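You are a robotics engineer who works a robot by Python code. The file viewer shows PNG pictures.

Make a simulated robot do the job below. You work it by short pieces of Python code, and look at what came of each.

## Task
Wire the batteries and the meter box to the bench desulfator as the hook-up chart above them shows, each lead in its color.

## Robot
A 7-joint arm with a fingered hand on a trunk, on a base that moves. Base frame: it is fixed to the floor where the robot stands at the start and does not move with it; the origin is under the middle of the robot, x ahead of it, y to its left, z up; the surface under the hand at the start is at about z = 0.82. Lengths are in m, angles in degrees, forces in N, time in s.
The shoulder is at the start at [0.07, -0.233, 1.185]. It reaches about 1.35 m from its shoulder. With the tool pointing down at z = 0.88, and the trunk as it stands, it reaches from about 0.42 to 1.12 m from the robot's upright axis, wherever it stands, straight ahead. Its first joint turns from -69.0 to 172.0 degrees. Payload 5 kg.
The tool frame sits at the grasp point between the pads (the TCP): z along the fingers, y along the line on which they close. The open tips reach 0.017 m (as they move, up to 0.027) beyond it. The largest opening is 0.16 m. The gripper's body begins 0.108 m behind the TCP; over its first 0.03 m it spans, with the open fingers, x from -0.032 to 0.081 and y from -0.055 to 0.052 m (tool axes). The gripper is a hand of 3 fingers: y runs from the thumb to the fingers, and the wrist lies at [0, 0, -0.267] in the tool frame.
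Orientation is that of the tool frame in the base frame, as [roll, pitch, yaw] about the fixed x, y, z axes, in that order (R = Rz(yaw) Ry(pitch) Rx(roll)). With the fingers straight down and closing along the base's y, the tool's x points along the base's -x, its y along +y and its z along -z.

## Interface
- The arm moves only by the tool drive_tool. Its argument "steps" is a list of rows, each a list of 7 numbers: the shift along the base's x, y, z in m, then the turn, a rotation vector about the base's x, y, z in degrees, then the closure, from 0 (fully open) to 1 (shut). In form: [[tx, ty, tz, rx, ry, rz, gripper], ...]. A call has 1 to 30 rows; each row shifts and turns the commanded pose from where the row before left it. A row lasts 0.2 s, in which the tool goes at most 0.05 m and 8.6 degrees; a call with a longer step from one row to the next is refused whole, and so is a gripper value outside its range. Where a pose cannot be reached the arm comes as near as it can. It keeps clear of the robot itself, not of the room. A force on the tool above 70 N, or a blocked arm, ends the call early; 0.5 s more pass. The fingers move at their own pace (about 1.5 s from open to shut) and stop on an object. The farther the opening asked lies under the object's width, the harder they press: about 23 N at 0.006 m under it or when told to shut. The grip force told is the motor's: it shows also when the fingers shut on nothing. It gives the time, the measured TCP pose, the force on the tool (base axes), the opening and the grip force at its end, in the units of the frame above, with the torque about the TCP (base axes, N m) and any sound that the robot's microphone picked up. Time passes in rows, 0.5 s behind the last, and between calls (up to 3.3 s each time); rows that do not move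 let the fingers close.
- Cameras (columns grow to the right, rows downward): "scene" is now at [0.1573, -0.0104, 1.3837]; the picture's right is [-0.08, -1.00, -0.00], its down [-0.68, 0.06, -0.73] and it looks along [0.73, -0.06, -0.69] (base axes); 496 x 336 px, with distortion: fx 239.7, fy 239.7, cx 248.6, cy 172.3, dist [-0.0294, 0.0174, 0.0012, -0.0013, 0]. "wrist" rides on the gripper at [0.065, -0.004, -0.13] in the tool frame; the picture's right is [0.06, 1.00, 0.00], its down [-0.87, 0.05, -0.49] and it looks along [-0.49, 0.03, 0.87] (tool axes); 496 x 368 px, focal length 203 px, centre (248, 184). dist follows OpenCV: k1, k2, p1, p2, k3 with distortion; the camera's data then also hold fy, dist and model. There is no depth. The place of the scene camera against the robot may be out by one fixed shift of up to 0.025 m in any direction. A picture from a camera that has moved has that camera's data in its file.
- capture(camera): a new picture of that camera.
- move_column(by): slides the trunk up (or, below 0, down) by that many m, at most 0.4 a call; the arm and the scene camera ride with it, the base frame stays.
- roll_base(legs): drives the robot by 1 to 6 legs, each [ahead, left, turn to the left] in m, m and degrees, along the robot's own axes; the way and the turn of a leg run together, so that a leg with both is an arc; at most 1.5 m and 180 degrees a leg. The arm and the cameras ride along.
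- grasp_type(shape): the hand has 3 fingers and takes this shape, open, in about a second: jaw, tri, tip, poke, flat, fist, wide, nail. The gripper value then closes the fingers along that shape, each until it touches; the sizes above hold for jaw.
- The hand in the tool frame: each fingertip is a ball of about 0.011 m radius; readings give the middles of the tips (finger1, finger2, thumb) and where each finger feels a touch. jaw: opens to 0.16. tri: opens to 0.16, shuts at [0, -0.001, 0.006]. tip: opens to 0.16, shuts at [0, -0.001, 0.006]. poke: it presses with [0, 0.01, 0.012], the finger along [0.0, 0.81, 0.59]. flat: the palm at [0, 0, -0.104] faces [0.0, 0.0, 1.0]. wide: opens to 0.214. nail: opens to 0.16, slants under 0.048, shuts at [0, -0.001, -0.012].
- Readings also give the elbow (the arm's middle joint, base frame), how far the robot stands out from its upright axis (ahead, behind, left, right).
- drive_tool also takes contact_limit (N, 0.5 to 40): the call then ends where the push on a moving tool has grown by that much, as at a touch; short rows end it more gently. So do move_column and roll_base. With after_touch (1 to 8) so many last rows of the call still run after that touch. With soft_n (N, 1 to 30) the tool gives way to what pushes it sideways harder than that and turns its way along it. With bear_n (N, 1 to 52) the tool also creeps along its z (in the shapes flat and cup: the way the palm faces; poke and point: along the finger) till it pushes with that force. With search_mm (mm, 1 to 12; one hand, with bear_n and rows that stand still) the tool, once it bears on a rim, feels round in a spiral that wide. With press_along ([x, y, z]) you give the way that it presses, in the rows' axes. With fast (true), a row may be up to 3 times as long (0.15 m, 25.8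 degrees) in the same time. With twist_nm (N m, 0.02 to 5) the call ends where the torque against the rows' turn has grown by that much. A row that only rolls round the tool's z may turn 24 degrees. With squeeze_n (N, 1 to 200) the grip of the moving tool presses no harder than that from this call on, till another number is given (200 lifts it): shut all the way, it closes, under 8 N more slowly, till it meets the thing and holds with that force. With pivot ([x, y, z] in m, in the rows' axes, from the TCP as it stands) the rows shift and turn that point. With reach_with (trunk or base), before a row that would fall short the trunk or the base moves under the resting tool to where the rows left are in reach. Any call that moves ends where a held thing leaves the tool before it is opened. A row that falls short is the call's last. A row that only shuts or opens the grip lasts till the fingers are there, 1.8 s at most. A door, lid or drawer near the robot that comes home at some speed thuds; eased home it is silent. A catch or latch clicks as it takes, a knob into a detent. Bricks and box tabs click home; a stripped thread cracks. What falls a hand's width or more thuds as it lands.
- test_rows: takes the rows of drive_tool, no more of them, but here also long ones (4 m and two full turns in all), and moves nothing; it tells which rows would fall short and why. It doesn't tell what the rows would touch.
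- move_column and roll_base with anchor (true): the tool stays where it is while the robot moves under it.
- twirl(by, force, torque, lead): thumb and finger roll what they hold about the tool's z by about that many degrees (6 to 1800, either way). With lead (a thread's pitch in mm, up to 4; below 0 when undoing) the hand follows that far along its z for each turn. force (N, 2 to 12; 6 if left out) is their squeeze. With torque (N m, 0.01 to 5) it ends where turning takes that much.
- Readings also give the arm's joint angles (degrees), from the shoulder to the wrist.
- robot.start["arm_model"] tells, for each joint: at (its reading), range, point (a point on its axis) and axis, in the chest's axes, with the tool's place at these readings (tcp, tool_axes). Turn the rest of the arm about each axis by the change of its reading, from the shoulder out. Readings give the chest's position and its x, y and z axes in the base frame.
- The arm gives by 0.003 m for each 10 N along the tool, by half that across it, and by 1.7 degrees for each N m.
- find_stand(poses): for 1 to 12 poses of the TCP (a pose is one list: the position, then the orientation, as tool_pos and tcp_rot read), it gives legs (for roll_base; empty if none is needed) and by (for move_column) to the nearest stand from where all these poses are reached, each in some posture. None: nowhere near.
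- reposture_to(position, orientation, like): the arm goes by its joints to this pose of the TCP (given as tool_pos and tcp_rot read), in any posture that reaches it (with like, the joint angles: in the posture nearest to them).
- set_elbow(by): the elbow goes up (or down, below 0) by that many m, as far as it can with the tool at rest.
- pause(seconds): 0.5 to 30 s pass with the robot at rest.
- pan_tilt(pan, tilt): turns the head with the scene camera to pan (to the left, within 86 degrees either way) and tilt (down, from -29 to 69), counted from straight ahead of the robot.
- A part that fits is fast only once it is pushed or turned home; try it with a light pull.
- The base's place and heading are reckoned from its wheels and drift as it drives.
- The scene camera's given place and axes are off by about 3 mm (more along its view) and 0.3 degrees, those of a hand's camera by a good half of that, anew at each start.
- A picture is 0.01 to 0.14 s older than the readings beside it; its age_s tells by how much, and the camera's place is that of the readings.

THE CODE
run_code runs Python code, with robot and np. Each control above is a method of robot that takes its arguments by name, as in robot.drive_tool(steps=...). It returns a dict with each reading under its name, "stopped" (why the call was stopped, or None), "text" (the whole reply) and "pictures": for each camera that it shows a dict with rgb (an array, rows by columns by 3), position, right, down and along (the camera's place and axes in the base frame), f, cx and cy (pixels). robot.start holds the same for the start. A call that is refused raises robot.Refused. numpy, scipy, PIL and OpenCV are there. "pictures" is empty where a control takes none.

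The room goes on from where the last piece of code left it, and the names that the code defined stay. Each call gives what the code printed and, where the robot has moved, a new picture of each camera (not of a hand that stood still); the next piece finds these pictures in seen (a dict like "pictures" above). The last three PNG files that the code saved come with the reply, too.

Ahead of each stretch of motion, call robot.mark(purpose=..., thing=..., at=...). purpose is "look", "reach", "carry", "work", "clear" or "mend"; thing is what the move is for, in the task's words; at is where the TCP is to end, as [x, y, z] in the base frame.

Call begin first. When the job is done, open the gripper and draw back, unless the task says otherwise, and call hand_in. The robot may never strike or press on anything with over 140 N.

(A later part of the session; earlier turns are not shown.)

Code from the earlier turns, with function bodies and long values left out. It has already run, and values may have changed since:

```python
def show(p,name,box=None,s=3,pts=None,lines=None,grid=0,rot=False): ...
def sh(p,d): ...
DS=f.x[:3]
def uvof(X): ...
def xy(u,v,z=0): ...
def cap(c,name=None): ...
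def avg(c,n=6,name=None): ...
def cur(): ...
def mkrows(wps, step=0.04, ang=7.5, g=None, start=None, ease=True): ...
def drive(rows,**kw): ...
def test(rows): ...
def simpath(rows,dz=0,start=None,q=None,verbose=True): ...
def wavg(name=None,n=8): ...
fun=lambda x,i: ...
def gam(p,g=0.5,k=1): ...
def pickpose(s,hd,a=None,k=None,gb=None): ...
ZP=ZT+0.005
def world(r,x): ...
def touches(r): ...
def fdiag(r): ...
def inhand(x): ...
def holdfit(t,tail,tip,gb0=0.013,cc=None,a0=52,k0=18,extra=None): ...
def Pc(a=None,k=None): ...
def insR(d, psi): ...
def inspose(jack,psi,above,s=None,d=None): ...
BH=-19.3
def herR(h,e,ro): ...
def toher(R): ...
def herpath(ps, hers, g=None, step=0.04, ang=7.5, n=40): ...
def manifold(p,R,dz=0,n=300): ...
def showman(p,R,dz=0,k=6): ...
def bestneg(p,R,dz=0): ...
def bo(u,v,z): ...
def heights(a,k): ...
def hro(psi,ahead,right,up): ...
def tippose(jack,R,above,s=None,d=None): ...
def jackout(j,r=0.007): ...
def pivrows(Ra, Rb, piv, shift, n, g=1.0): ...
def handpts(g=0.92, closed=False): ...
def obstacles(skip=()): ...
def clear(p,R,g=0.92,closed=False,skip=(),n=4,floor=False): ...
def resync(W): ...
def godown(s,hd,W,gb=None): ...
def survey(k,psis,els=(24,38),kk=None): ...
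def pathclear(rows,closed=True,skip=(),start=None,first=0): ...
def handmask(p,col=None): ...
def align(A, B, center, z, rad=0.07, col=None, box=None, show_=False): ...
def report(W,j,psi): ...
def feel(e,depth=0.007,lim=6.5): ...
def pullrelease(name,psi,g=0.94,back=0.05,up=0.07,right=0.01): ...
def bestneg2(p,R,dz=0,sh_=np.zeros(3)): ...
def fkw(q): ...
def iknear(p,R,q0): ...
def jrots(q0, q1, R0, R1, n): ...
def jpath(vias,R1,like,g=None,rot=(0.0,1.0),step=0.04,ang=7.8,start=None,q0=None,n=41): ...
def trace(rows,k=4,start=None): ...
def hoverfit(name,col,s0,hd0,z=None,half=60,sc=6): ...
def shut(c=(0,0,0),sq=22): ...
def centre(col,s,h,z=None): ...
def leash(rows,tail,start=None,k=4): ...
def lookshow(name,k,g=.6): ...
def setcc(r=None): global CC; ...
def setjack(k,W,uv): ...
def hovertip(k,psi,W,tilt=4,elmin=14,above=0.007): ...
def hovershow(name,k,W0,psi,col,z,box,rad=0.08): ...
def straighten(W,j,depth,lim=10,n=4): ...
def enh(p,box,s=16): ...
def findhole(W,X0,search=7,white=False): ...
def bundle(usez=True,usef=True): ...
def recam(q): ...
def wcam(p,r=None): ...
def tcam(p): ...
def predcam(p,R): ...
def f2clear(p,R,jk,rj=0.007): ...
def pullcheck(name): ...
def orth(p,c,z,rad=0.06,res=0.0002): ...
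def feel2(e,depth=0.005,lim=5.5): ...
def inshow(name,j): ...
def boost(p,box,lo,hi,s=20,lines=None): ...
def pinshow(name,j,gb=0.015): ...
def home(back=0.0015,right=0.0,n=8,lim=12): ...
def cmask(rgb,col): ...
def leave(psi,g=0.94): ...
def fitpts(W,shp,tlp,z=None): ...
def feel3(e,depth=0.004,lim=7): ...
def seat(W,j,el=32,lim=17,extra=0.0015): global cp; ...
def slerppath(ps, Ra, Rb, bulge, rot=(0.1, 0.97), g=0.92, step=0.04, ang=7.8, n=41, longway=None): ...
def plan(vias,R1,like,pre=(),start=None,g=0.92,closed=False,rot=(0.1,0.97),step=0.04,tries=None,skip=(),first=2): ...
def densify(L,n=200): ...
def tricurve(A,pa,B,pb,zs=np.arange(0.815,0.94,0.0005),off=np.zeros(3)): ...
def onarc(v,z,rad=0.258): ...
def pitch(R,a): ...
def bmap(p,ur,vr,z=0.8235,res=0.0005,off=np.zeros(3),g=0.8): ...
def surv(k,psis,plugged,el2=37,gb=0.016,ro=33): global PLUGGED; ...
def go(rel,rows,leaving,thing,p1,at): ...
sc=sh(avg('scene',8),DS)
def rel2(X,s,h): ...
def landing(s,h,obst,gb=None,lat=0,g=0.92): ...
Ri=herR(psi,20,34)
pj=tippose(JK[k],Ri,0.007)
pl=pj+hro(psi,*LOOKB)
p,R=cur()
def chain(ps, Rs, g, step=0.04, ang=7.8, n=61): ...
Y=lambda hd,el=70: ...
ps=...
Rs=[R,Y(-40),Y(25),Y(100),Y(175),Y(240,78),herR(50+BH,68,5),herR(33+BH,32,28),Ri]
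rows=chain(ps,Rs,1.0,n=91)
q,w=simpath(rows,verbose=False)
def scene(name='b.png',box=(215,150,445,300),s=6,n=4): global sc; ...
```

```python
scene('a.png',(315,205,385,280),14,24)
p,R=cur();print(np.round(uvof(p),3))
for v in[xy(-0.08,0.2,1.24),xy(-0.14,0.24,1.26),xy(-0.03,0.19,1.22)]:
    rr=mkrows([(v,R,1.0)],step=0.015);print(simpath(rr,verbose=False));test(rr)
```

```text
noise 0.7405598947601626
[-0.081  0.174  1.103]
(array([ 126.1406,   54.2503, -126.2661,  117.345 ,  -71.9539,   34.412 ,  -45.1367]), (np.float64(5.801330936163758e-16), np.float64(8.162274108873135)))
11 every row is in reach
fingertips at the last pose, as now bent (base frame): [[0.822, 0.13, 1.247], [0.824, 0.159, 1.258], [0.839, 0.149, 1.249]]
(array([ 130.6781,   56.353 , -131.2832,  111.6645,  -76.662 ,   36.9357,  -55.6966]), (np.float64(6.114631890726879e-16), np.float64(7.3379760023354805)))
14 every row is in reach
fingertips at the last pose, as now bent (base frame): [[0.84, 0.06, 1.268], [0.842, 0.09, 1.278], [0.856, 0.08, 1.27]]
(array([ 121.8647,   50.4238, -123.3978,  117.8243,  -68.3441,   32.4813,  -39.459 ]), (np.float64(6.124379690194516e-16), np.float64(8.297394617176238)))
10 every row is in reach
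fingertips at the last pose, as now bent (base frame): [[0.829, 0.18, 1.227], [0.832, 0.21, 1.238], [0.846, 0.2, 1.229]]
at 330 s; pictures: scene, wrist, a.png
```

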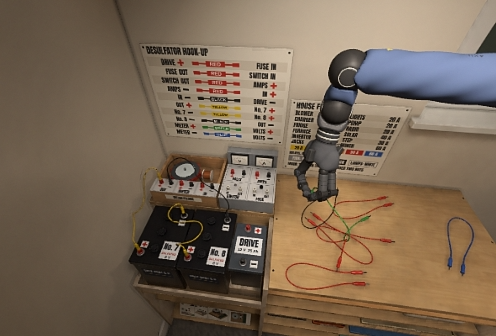

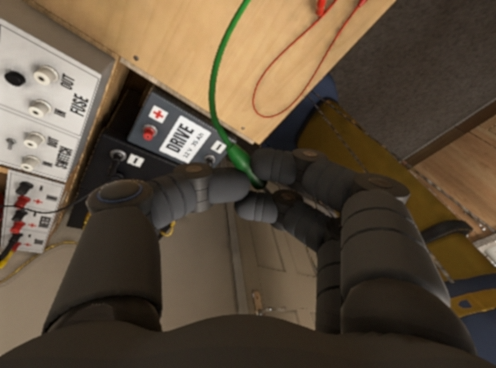

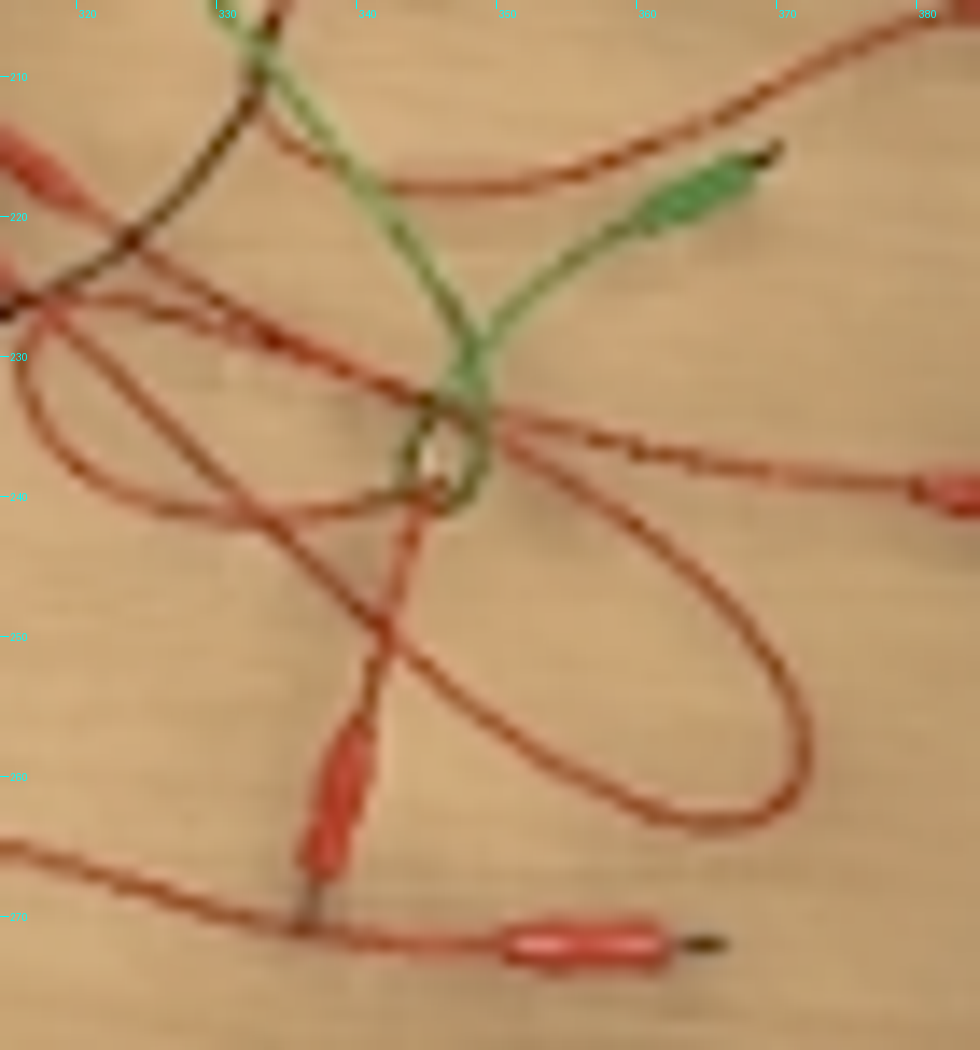

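```python
v=xy(-0.10,0.21,1.25)
robot.mark(purpose="mend", thing="green lead hooked on a red lead", at=list(map(float,v)))
r=drive(mkrows([(v,R,1.0)],step=0.018));scene()
```

```text
pos [0.8308, 0.1268, 1.2474] rot [168.9, 16.2, -76.3] F [0.2, 0.9, -0.4] M [0.02, 0.01, 0.01] open 0.0 gf 22.0 q [125.1, 56.9, -122.9, 116.4, -76.9, 34.2, -48.7] STOP: None
    fingertips: [[0.0149, 0.0127, -0.0111], [-0.0152, 0.0028, -0.0147], [0.0001, -0.0086, -0.0132]]
    touch: [[0.0109, 0.0057, -0.0073], -, [0.0042, -0.0016, -0.0071]]
    joints allow a turn about the tool's z of: [220.0, -120.0]
noise 0.603417702532172
at 332 s; pictures: scene, wrist, b.png
```

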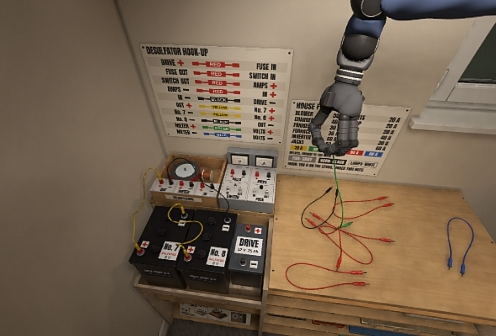

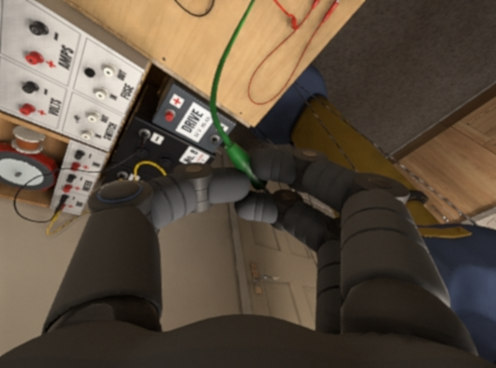

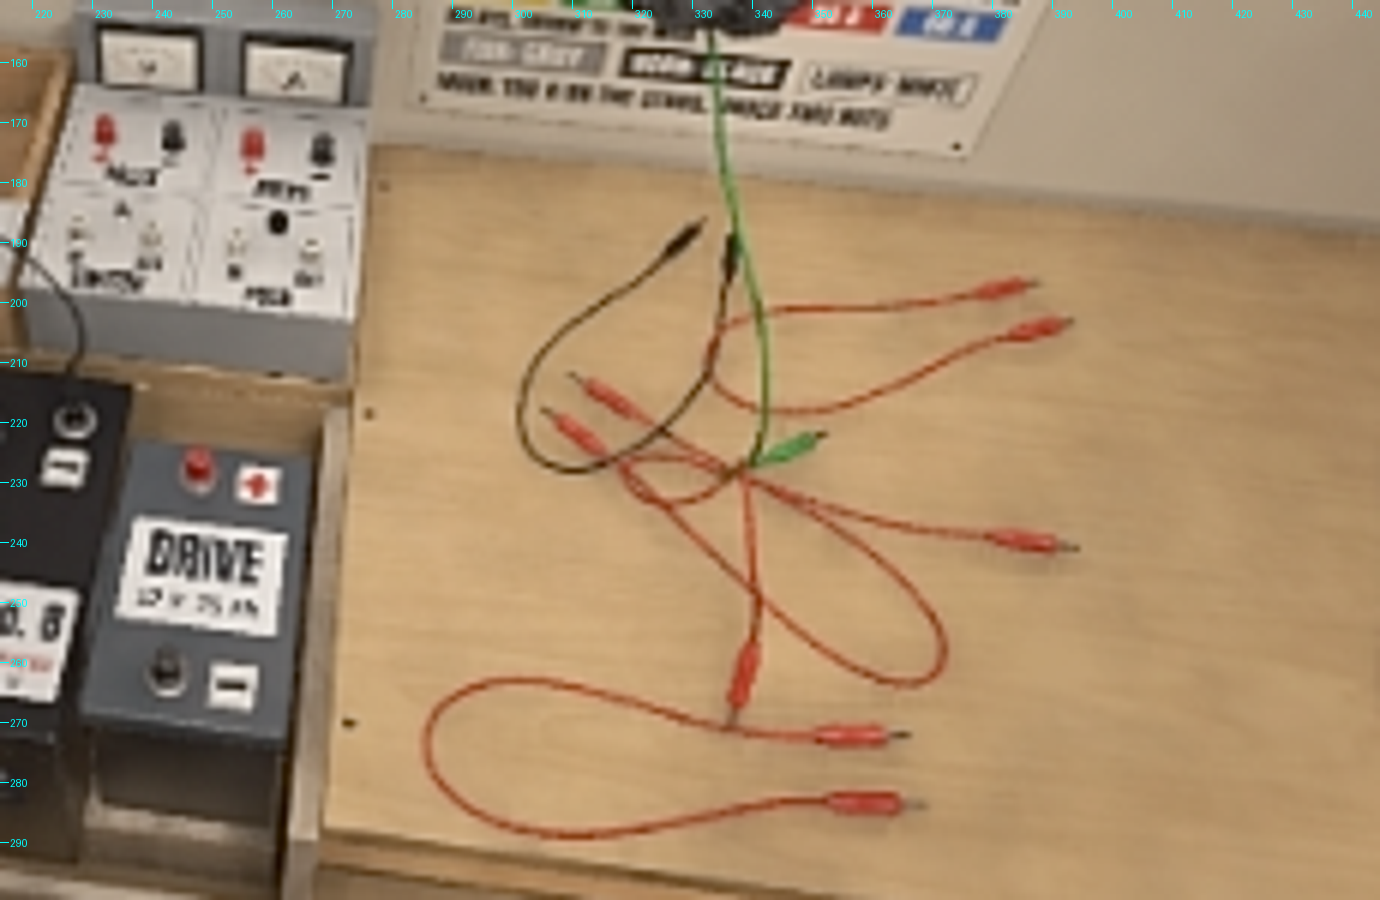

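```python
p,R=cur();v=xy(-0.09,0.2,1.33)
ra=mkrows([(v,R,1.0)],step=0.016);q,w=simpath(ra,verbose=False);print(np.round(q),w);test(ra)
ps=[v,xy(-0.05,0.15,1.29),xy(0.07,0.16,1.2),xy(0.17,0.21,1.145),pl+bo(-0.01,-0.09,0.05),pl]
Rs=[R,Y(185),Y(240,78),herR(50+BH,68,5),herR(33+BH,32,28),Ri]
rb=chain(ps,Rs,1.0);q2,w=simpath(rb,start=(v,R),q=q,verbose=False);print(len(rb),np.round(q2),w);test(ra+rb)
```

```text
[ 137.   53. -130.  116.  -75.   43.  -47.] (np.float64(6.160791277898363e-16), np.float64(9.009503168985859))
7 every row is in reach
fingertips at the last pose, as now bent (base frame): [[0.817, 0.123, 1.34], [0.82, 0.153, 1.35], [0.834, 0.143, 1.342]]
27 [  76.   41. -116.  102.   23.  -51. -150.] (np.float64(7.306422775434073e-16), np.float64(9.530738833472569))
17 every row is in reach
fingertips at the last pose, as now bent (base frame): [[1.169, 0.316, 1.028], [1.154, 0.337, 1.01], [1.162, 0.341, 1.028]]
at 332 s; pictures: scene, wrist
```

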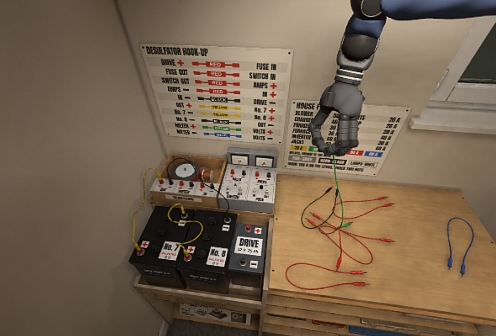

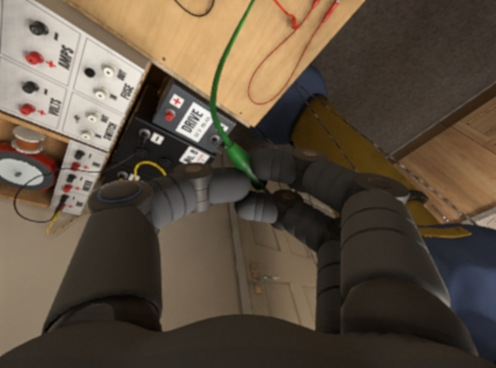

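```python
robot.mark(purpose="mend", thing="green lead hooked on a red lead", at=list(map(float,v)))
r=drive(ra)
for i in range(10):cap('scene')
scene()
```

```text
pos [0.8224, 0.1439, 1.3308] rot [168.9, 16.1, -76.3] F [0.3, 0.0, -0.4] M [0.03, 0.03, 0.02] open 0.0 gf 22.4 q [136.4, 53.3, -128.4, 117.0, -75.8, 42.4, -46.5] STOP: None
    fingertips: [[0.0149, 0.0127, -0.0111], [-0.0152, 0.0028, -0.0147], [0.0001, -0.0086, -0.0132]]
    touch: [[0.0109, 0.0053, -0.0068], -, [0.0039, -0.0021, -0.0072]]
    joints allow a turn about the tool's z of: [220.0, -120.0]
noise 0.6037095744048141
at 335 s; pictures: scene, wrist, b.png
```

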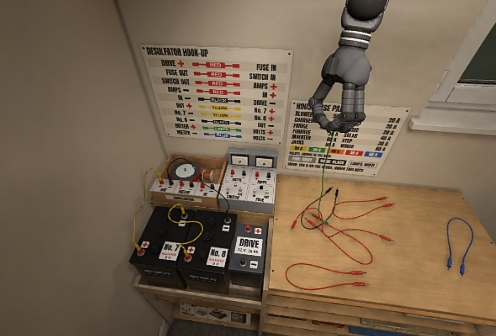

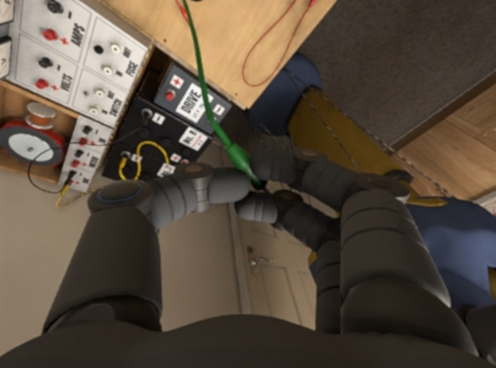

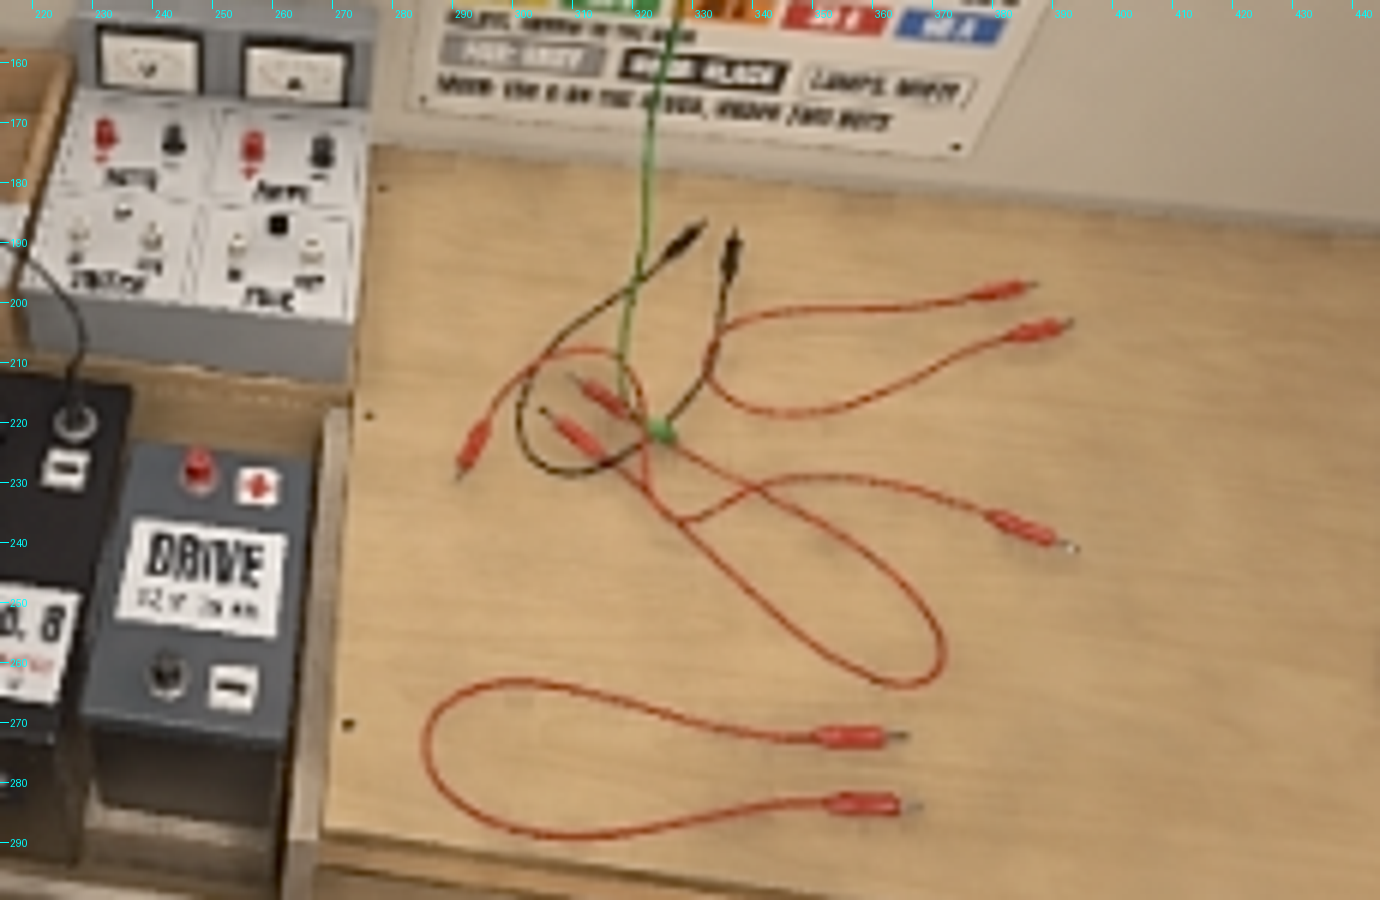

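```python
scene('a.png',(285,190,350,245),18,40)
W=wavg('W97',8);show(gam(W,.7),'b.png',(120,0,330,130),6,grid=10)
```

```text
noise 0.7509687090337687
at 335 s; pictures: a.png, b.png
```

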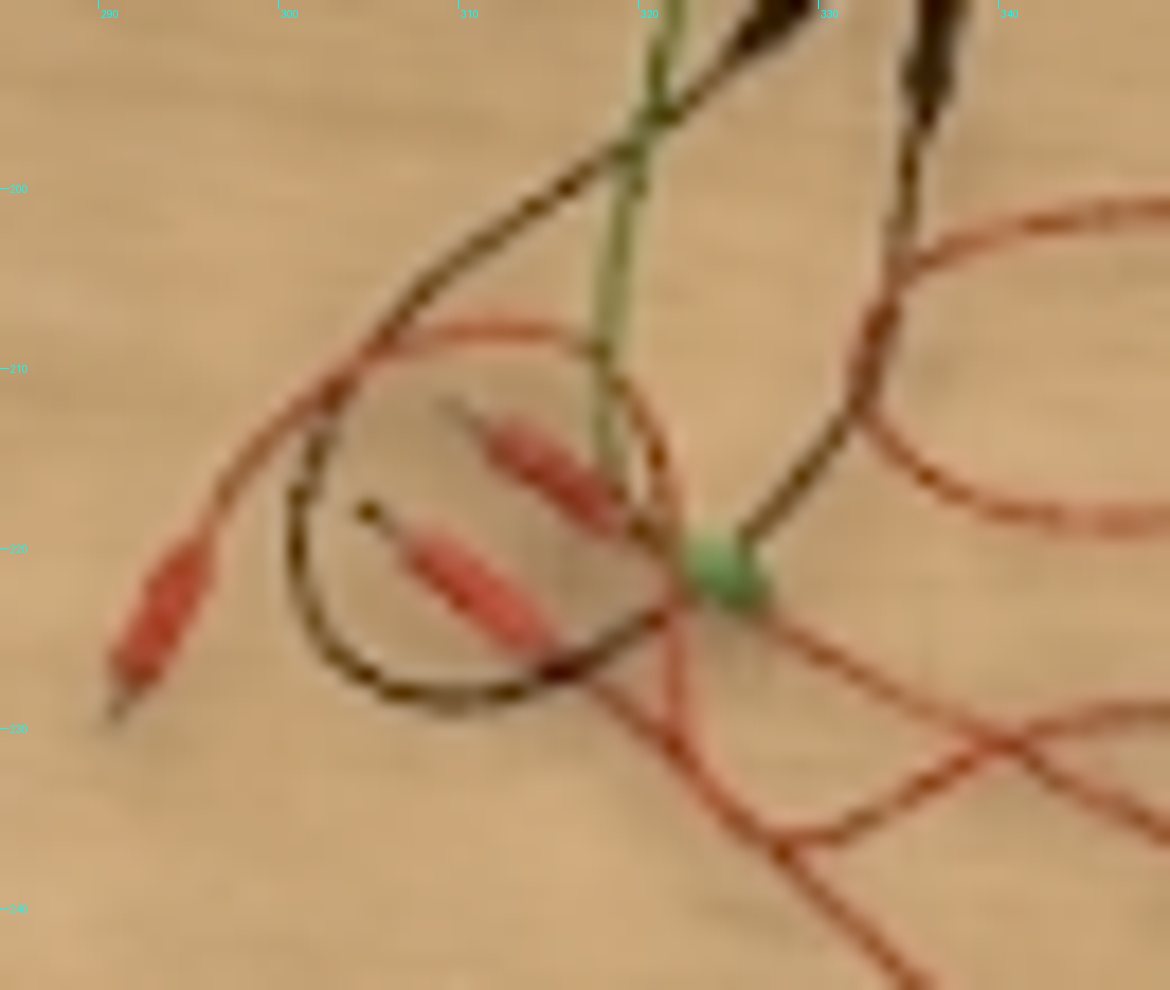

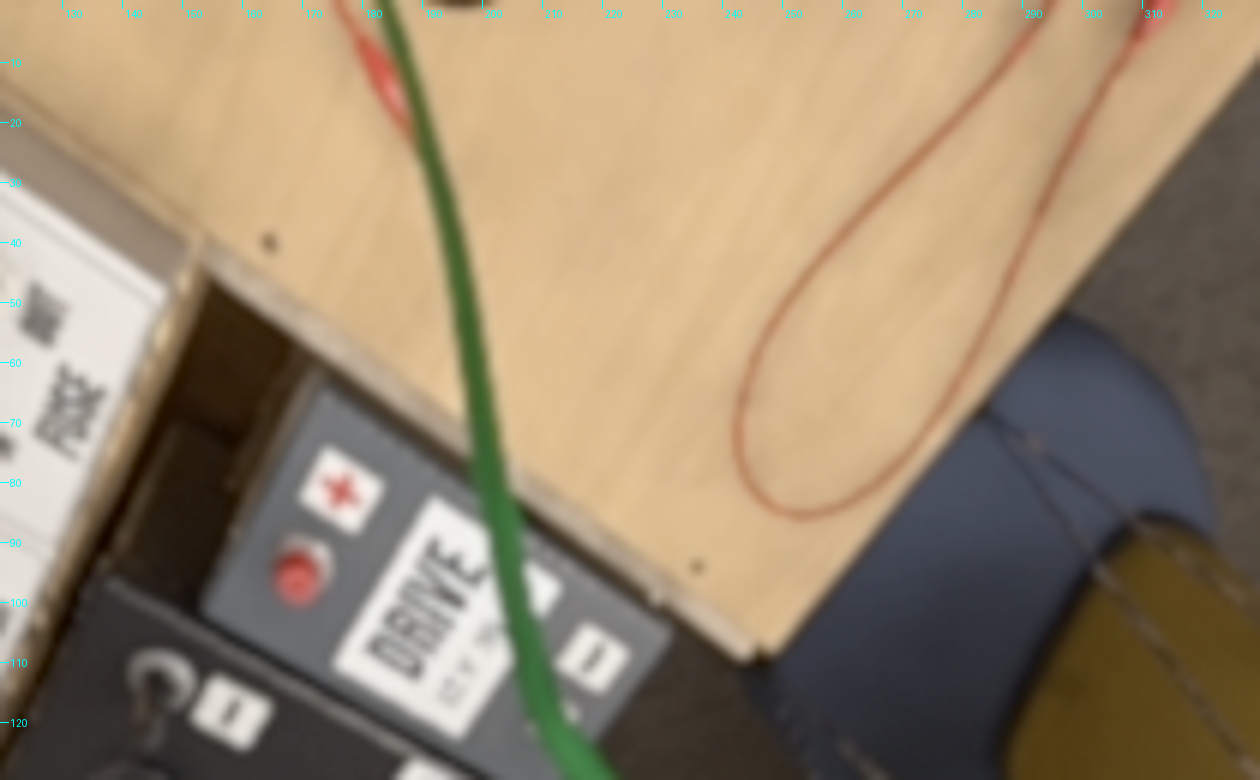

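```python
p,R=cur();v=xy(-0.11,0.2,1.40)
ra=mkrows([(v,R,1.0)],step=0.016);q,w=simpath(ra,verbose=False);print(np.round(q),w);test(ra)
robot.mark(purpose="mend", thing="green lead hooked on a red lead", at=list(map(float,v)))
r=drive(ra)
for i in range(16):cap('scene')
scene()
```

```text
[ 145.   51. -134.  114.  -79.   49.  -51.] (np.float64(4.06251983314255e-16), np.float64(5.385013657152399))
6 every row is in reach
fingertips at the last pose, as now bent (base frame): [[0.812, 0.104, 1.409], [0.814, 0.134, 1.419], [0.829, 0.123, 1.411]]
pos [0.8181, 0.124, 1.4015] rot [168.9, 16.2, -76.3] F [0.5, -0.5, -0.7] M [0.02, 0.05, 0.04] open 0.0 gf 22.2 q [145.1, 51.8, -132.2, 114.3, -80.0, 49.1, -51.7] STOP: None
    fingertips: [[0.0149, 0.0127, -0.0111], [-0.0152, 0.0028, -0.0147], [0.0001, -0.0086, -0.0132]]
    touch: [[0.0108, 0.0046, -0.0072], -, [0.0042, -0.0024, -0.0068]]
    joints allow a turn about the tool's z of: [220.0, -120.0]
noise 0.7085063131444589
at 338 s; pictures: scene, wrist, b.png
```

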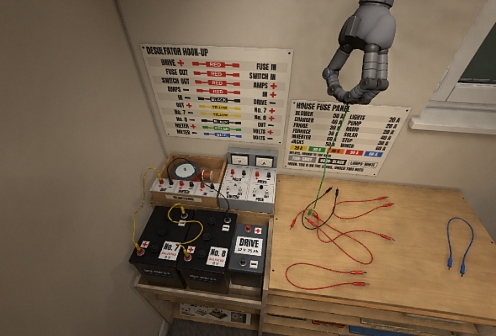

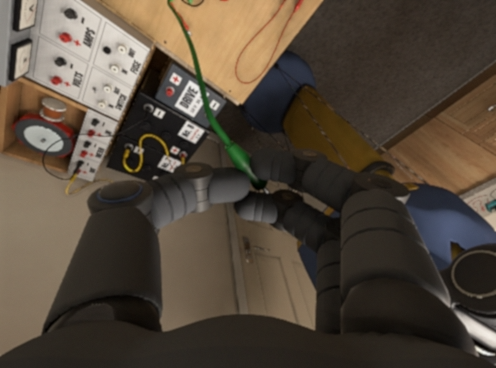

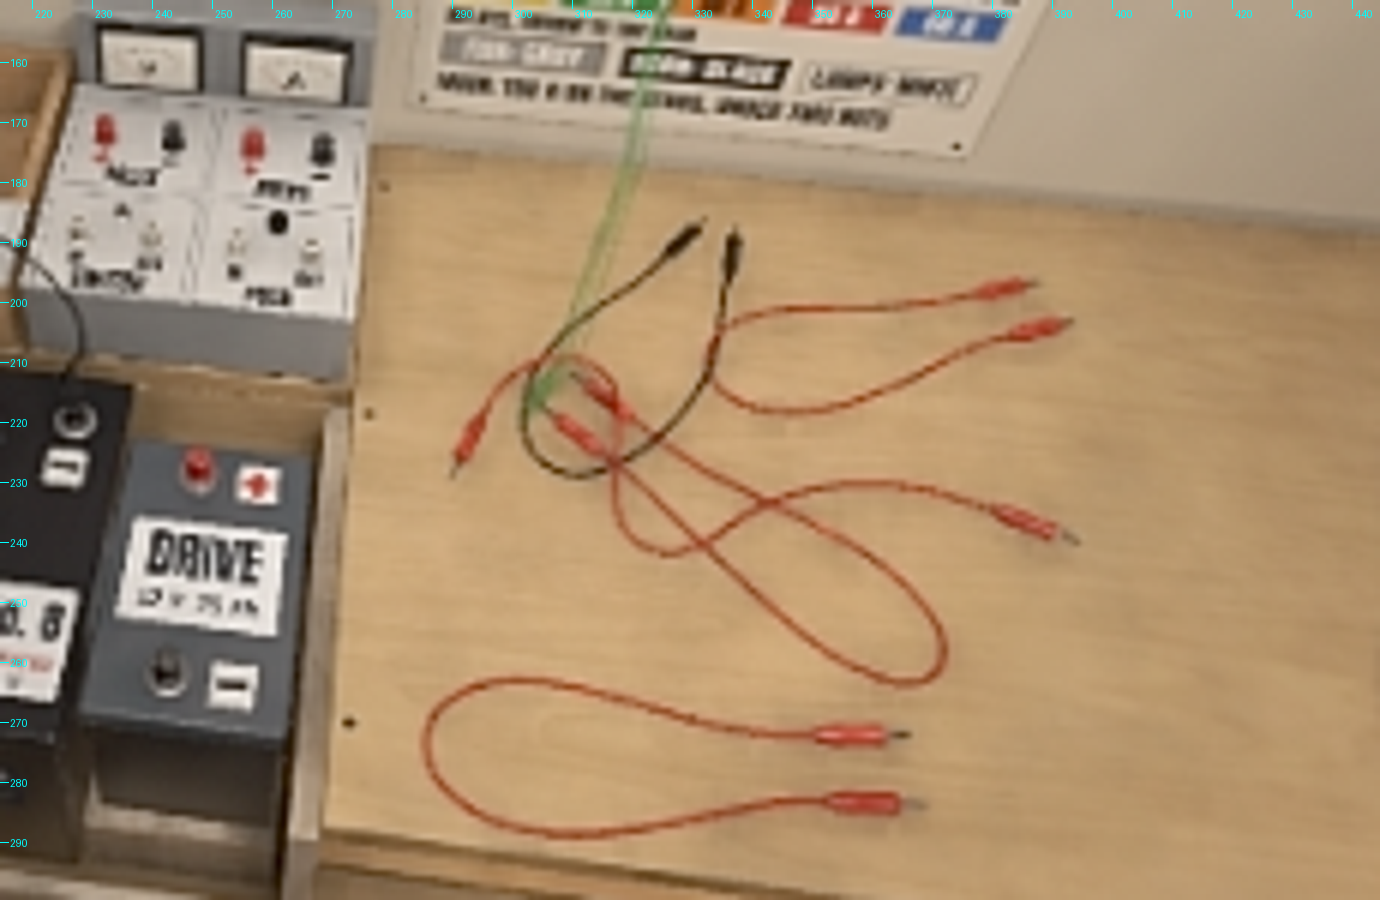

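```python
p,R=cur()
ps=[p,xy(-0.135,0.11,1.385),xy(-0.13,0.105,1.345),xy(-0.04,0.15,1.30),xy(0.05,0.22,1.225),xy(0.12,0.30,1.16),pl+bo(-0.035,-0.07,0.05),pl]
Rs=[R,Y(170),Y(175),Y(210,72),Y(255,84),herR(48+BH,62,8),herR(33+BH,32,28),Ri]
rb=chain(ps,Rs,1.0,step=0.032);q2,w=simpath(rb,verbose=False);print(len(rb),np.round(q2),w,pathclear(rb));test(rb[:30]);test(rb);trace(rb,3)
```

```text
30 [  75.   41. -116.  102.   23.  -50. -151.] (np.float64(5.489716466876157e-16), np.float64(3.4469964998852447)) (29, ('meters', (0.0319, 'f2m')))
30 every row is in reach
fingertips at the last pose, as now bent (base frame): [[1.169, 0.315, 1.026], [1.154, 0.337, 1.008], [1.162, 0.34, 1.026]]
30 every row is in reach
fingertips at the last pose, as now bent (base frame): [[1.169, 0.315, 1.026], [1.154, 0.337, 1.008], [1.162, 0.34, 1.026]]
   2 [-0.13  0.13  1.39] head 166 el 70 roll -145
   5 [-0.11  0.11  1.33] head 183 el 70 roll -144
   8 [-0.05  0.14  1.31] head -154 el 72 roll -144
   11 [-0.01  0.17  1.28] head -135 el 73 roll -148
   14 [0.03 0.21 1.24] head -118 el 79 roll -152
   17 [0.08 0.26 1.2 ] head 40 el 81 roll -3
   20 [0.12 0.31 1.15] head 48 el 59 roll 9
   23 [0.15 0.35 1.11] head 40 el 43 roll 19
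   26 [0.18 0.41 1.06] head 32 el 30 roll 29
   29 [0.21 0.47 1.02] head 30 el 20 roll 34
at 342 s; pictures: scene, wrist
```

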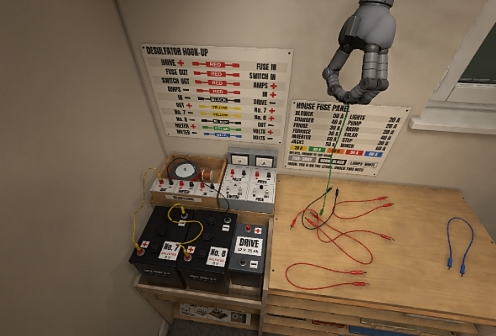

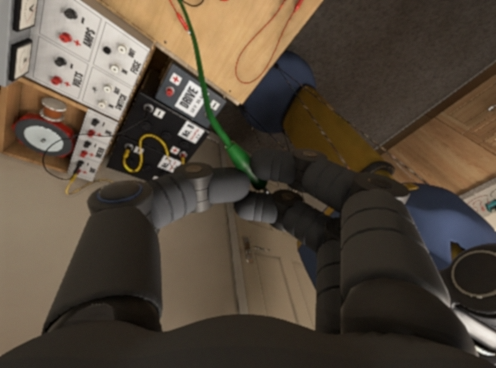

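```python
robot.mark(purpose="carry", thing="green lead's plug to VOLTS +", at=list(map(float,pj)))
a=xy(-0.135,0.105,1.385);b=xy(-0.133,0.105,1.335)
rows=[[*map(float,(a-p)/7),0,0,0,1.0]]*7+[[*map(float,(b-a)/6),0,0,0,1.0]]*6
r=drive(rows)
for i in range(8):cap('scene')
scene()
```

```text
pos [0.7179, 0.1327, 1.3336] rot [168.8, 16.1, -76.3] F [-0.2, 0.2, 0.0] M [-0.01, 0.02, 0.03] open 0.0 gf 22.4 q [145.3, 61.0, -131.5, 130.4, -75.9, 42.7, -40.3] STOP: None
    fingertips: [[0.0149, 0.0127, -0.0111], [-0.0152, 0.0028, -0.0147], [0.0001, -0.0086, -0.0132]]
    touch: [[0.0107, 0.0043, -0.0071], -, [0.0036, -0.0023, -0.007]]
    joints allow a turn about the tool's z of: [210.0, -130.0]
noise 0.6024964719556696
at 345 s; pictures: scene, wrist, b.png
```

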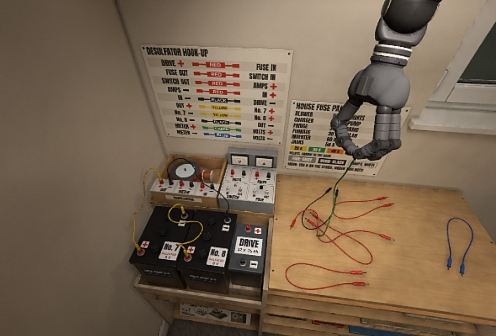

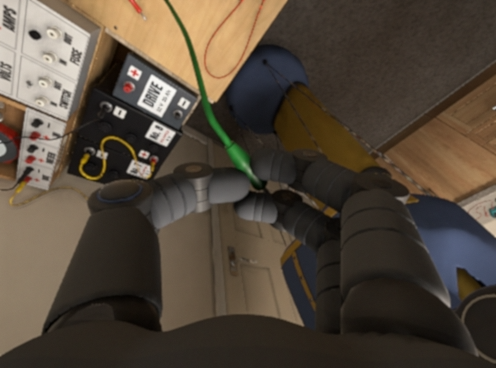

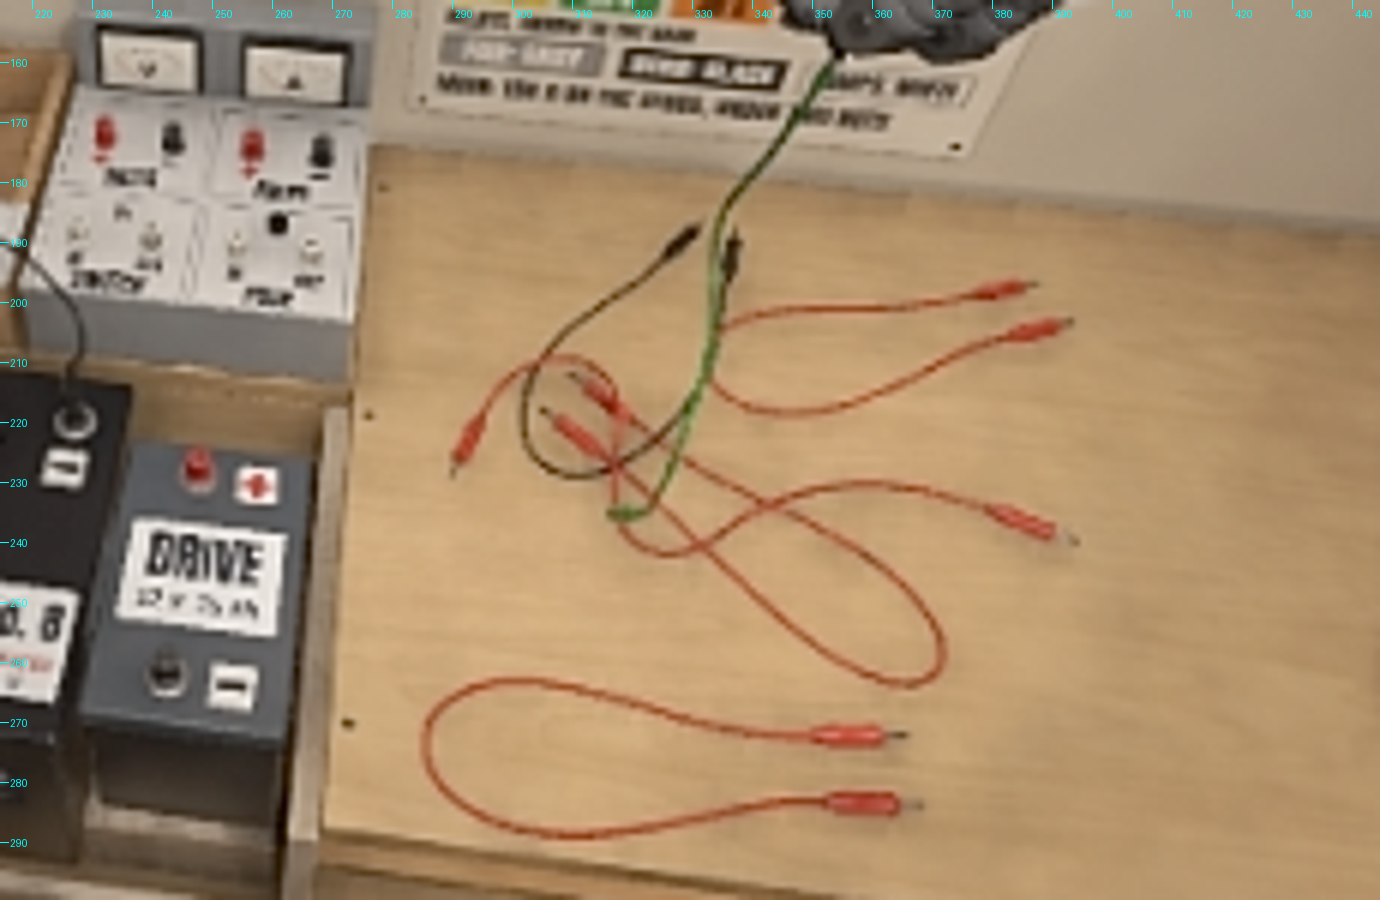

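```python
p,R=cur()
ps=[p,xy(-0.02,0.09,1.325),xy(0.11,0.11,1.275),xy(0.16,0.24,1.18),pl+bo(-0.02,-0.085,0.055),pl]
Rs=[R,Y(200),Y(250,80),herR(48+BH,64,8),herR(33+BH,32,28),Ri]
rb=chain(ps,Rs,1.0,step=0.032);q2,w=simpath(rb,verbose=False);print(len(rb),np.round(q2),w,pathclear(rb));test(rb);trace(rb,2)
```

```text
28 [  75.   41. -116.  102.   23.  -50. -150.] (np.float64(7.231886060064598e-16), np.float64(7.294673485322406)) (27, ('meters', (0.0319, 'f2m')))
28 every row is in reach
fingertips at the last pose, as now bent (base frame): [[1.17, 0.316, 1.027], [1.155, 0.337, 1.009], [1.163, 0.341, 1.027]]
   1 [-0.1   0.1   1.33] head 171 el 70 roll -145
   3 [-0.05  0.09  1.33] head 187 el 70 roll -144
   5 [-0.01  0.09  1.32] head -158 el 70 roll -144
   7 [0.03 0.09 1.32] head -144 el 70 roll -146
   9 [0.07 0.09 1.3 ] head -131 el 72 roll -148
   11 [0.11 0.1  1.28] head -115 el 78 roll -147
   13 [0.12 0.14 1.25] head -35 el 87 roll -76
   15 [0.14 0.19 1.22] head 43 el 77 roll -1
   17 [0.16 0.24 1.18] head 48 el 64 roll 8
   19 [0.17 0.28 1.15] head 45 el 52 roll 14
   21 [0.18 0.33 1.11] head 39 el 42 roll 21
   23 [0.19 0.38 1.08] head 33 el 33 roll 27
   25 [0.2  0.43 1.04] head 31 el 25 roll 32
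   27 [0.21 0.47 1.02] head 30 el 20 roll 34
at 345 s; pictures: scene, wrist
```

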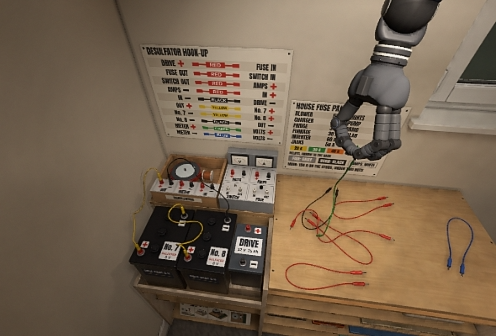

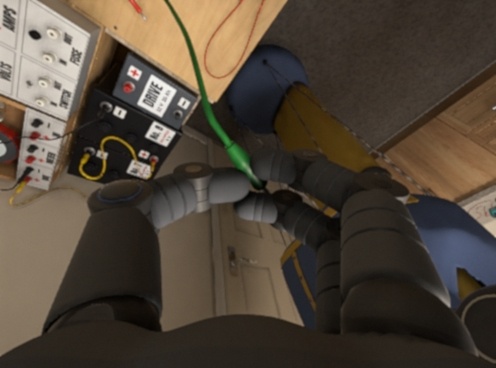

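```python
r=drive(rb[:9]);scene()
```

```text
pos [0.7647, 0.316, 1.3086] rot [169.4, 15.8, -11.1] F [0.3, 0.3, 0.5] M [-0.01, 0.05, 0.0] open 0.0 gf 22.3 q [134.6, 27.0, -124.9, 124.6, -67.4, 42.8, -83.1] STOP: None
    fingertips: [[0.0149, 0.0127, -0.0111], [-0.0152, 0.0028, -0.0147], [0.0001, -0.0086, -0.0132]]
    touch: [[0.011, 0.0046, -0.0073], -, [0.0042, -0.0025, -0.0065]]
    joints allow a turn about the tool's z of: [250.0, -90.0]
noise 0.7242458688282859
at 349 s; pictures: scene, wrist, b.png
```

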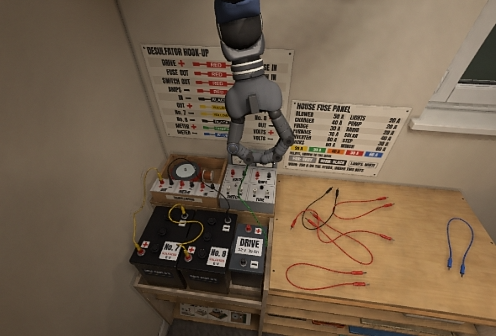

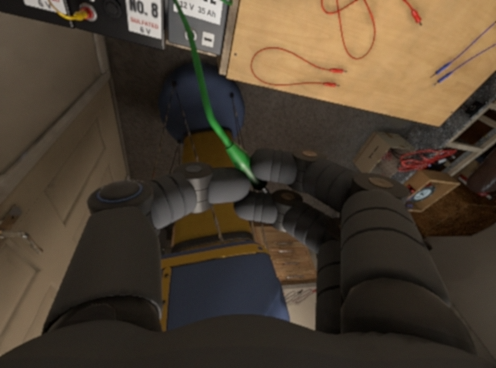

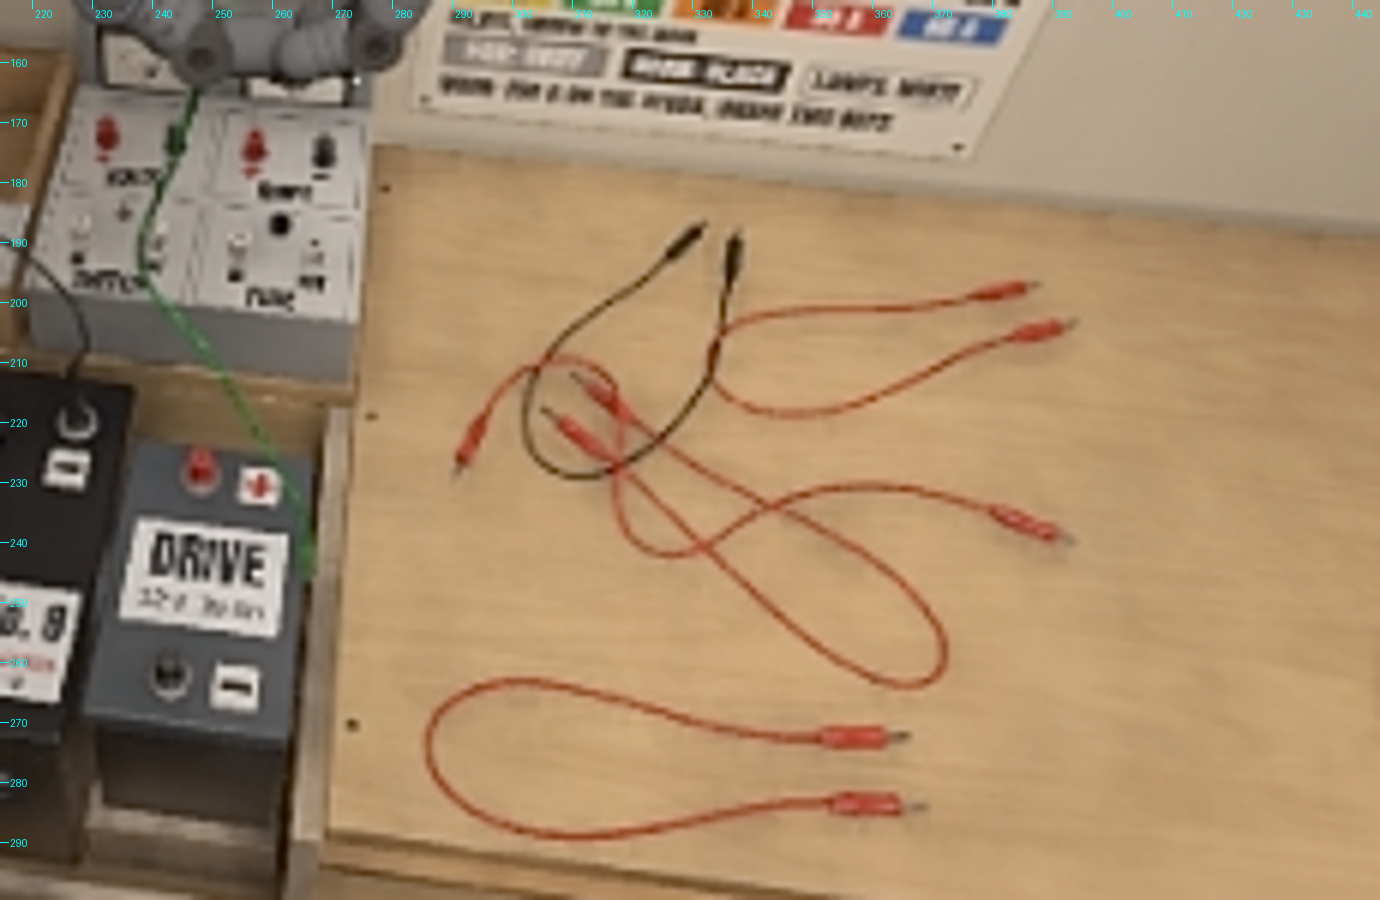

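```python
p,R=cur();print(np.round(uvof(p),3),toher(R))
for hd_ in(235,215):
    a=xy(0.02,0.10,1.385);b=xy(-0.17,0.115,1.385)
    ra=chain([p,a,b],[R,R,Y(hd_)],1.0,step=0.03);q,w=simpath(ra,verbose=False);print(len(ra),np.round(q),w);test(ra)
    ps=[b,xy(-0.165,0.12,1.33),xy(-0.13,0.145,1.285),xy(-0.07,0.2,1.225),xy(0.02,0.28,1.15),pl+bo(-0.09,-0.1,0.06),pl]
    Rs=[Y(hd_),Y(hd_),Y(hd_+10,72),Y(255,82),herR(48+BH,66,6),herR(35+BH,38,24),Ri]
    rb=chain(ps,Rs,1.0,step=0.032);q2,w=simpath(rb,start=(b,Y(hd_)),q=q,verbose=False);print('  ',len(rb),np.round(q2),w);test(ra+rb)
```

```text
[0.054 0.087 1.309] [-156.5983   71.0493 -146.9733]
11 [ 153.   42. -141.  129.  -83.   43. -118.] (np.float64(4.2866205690016187e-16), np.float64(0.9390659114720421))
11 every row is in reach
fingertips at the last pose, as now bent (base frame): [[0.736, 0.083, 1.394], [0.708, 0.094, 1.404], [0.721, 0.105, 1.396]]
   23 [  74.   41. -115.  102.   23.  -50. -151.] (np.float64(6.199891723389284e-16), np.float64(1.4792440989943003))
17 every row is in reach
fingertips at the last pose, as now bent (base frame): [[1.171, 0.313, 1.027], [1.156, 0.335, 1.01], [1.164, 0.338, 1.027]]
11 [ 152.   45. -141.  127.  -84.   46. -102.] (np.float64(5.379607013976099e-16), np.float64(0.36919268559131524))
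11 every row is in reach
fingertips at the last pose, as now bent (base frame): [[0.731, 0.078, 1.394], [0.708, 0.097, 1.404], [0.725, 0.103, 1.396]]
   24 [  74.   41. -115.  102.   23.  -50. -151.] (np.float64(8.573318258237944e-16), np.float64(0.93943532122465))
18 every row is in reach
fingertips at the last pose, as now bent (base frame): [[1.171, 0.313, 1.027], [1.156, 0.335, 1.009], [1.164, 0.338, 1.027]]
at 349 s; pictures: scene, wrist
```

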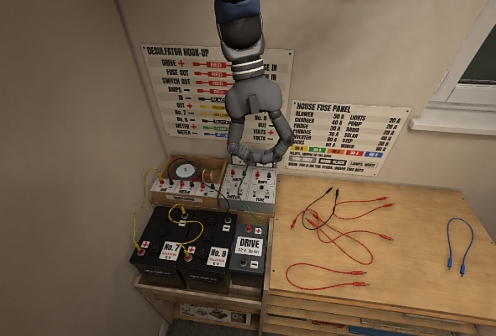

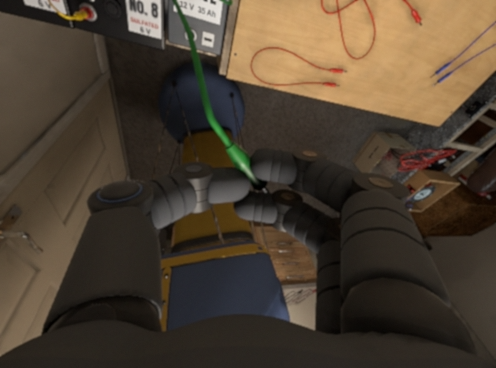

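```python
a=xy(0.03,0.095,1.375);b=xy(-0.165,0.11,1.372);c=xy(-0.165,0.11,1.338)
rows=[[*map(float,(a-p)/4),0,0,0,1.0]]*4+[[*map(float,(b-a)/7),0,0,0,1.0]]*7+[[*map(float,(c-b)/4),0,0,0,1.0]]*4
test(rows)
robot.mark(purpose="mend", thing="free end of the green lead, laid on the clear bench", at=list(map(float,c)))
r=drive(rows)
for i in range(8):cap('scene')
scene()
```

```text
15 every row is in reach
fingertips at the last pose, as now bent (base frame): [[0.73, 0.087, 1.347], [0.704, 0.102, 1.357], [0.719, 0.111, 1.349]]
pos [0.7139, 0.1007, 1.3392] rot [169.4, 15.7, -11.2] F [0.2, 0.2, 0.3] M [-0.02, -0.02, -0.02] open 0.0 gf 21.9 q [149.2, 45.4, -140.2, 130.9, -79.6, 40.6, -105.4] STOP: None
    fingertips: [[0.0149, 0.0127, -0.0111], [-0.0152, 0.0028, -0.0147], [0.0001, -0.0086, -0.0132]]
    touch: [[0.0116, 0.0052, -0.0073], -, [0.0043, -0.0025, -0.0067]]
    joints allow a turn about the tool's z of: [270.0, -60.0]
noise 0.6025758775321031
at 354 s; pictures: scene, wrist, b.png
```

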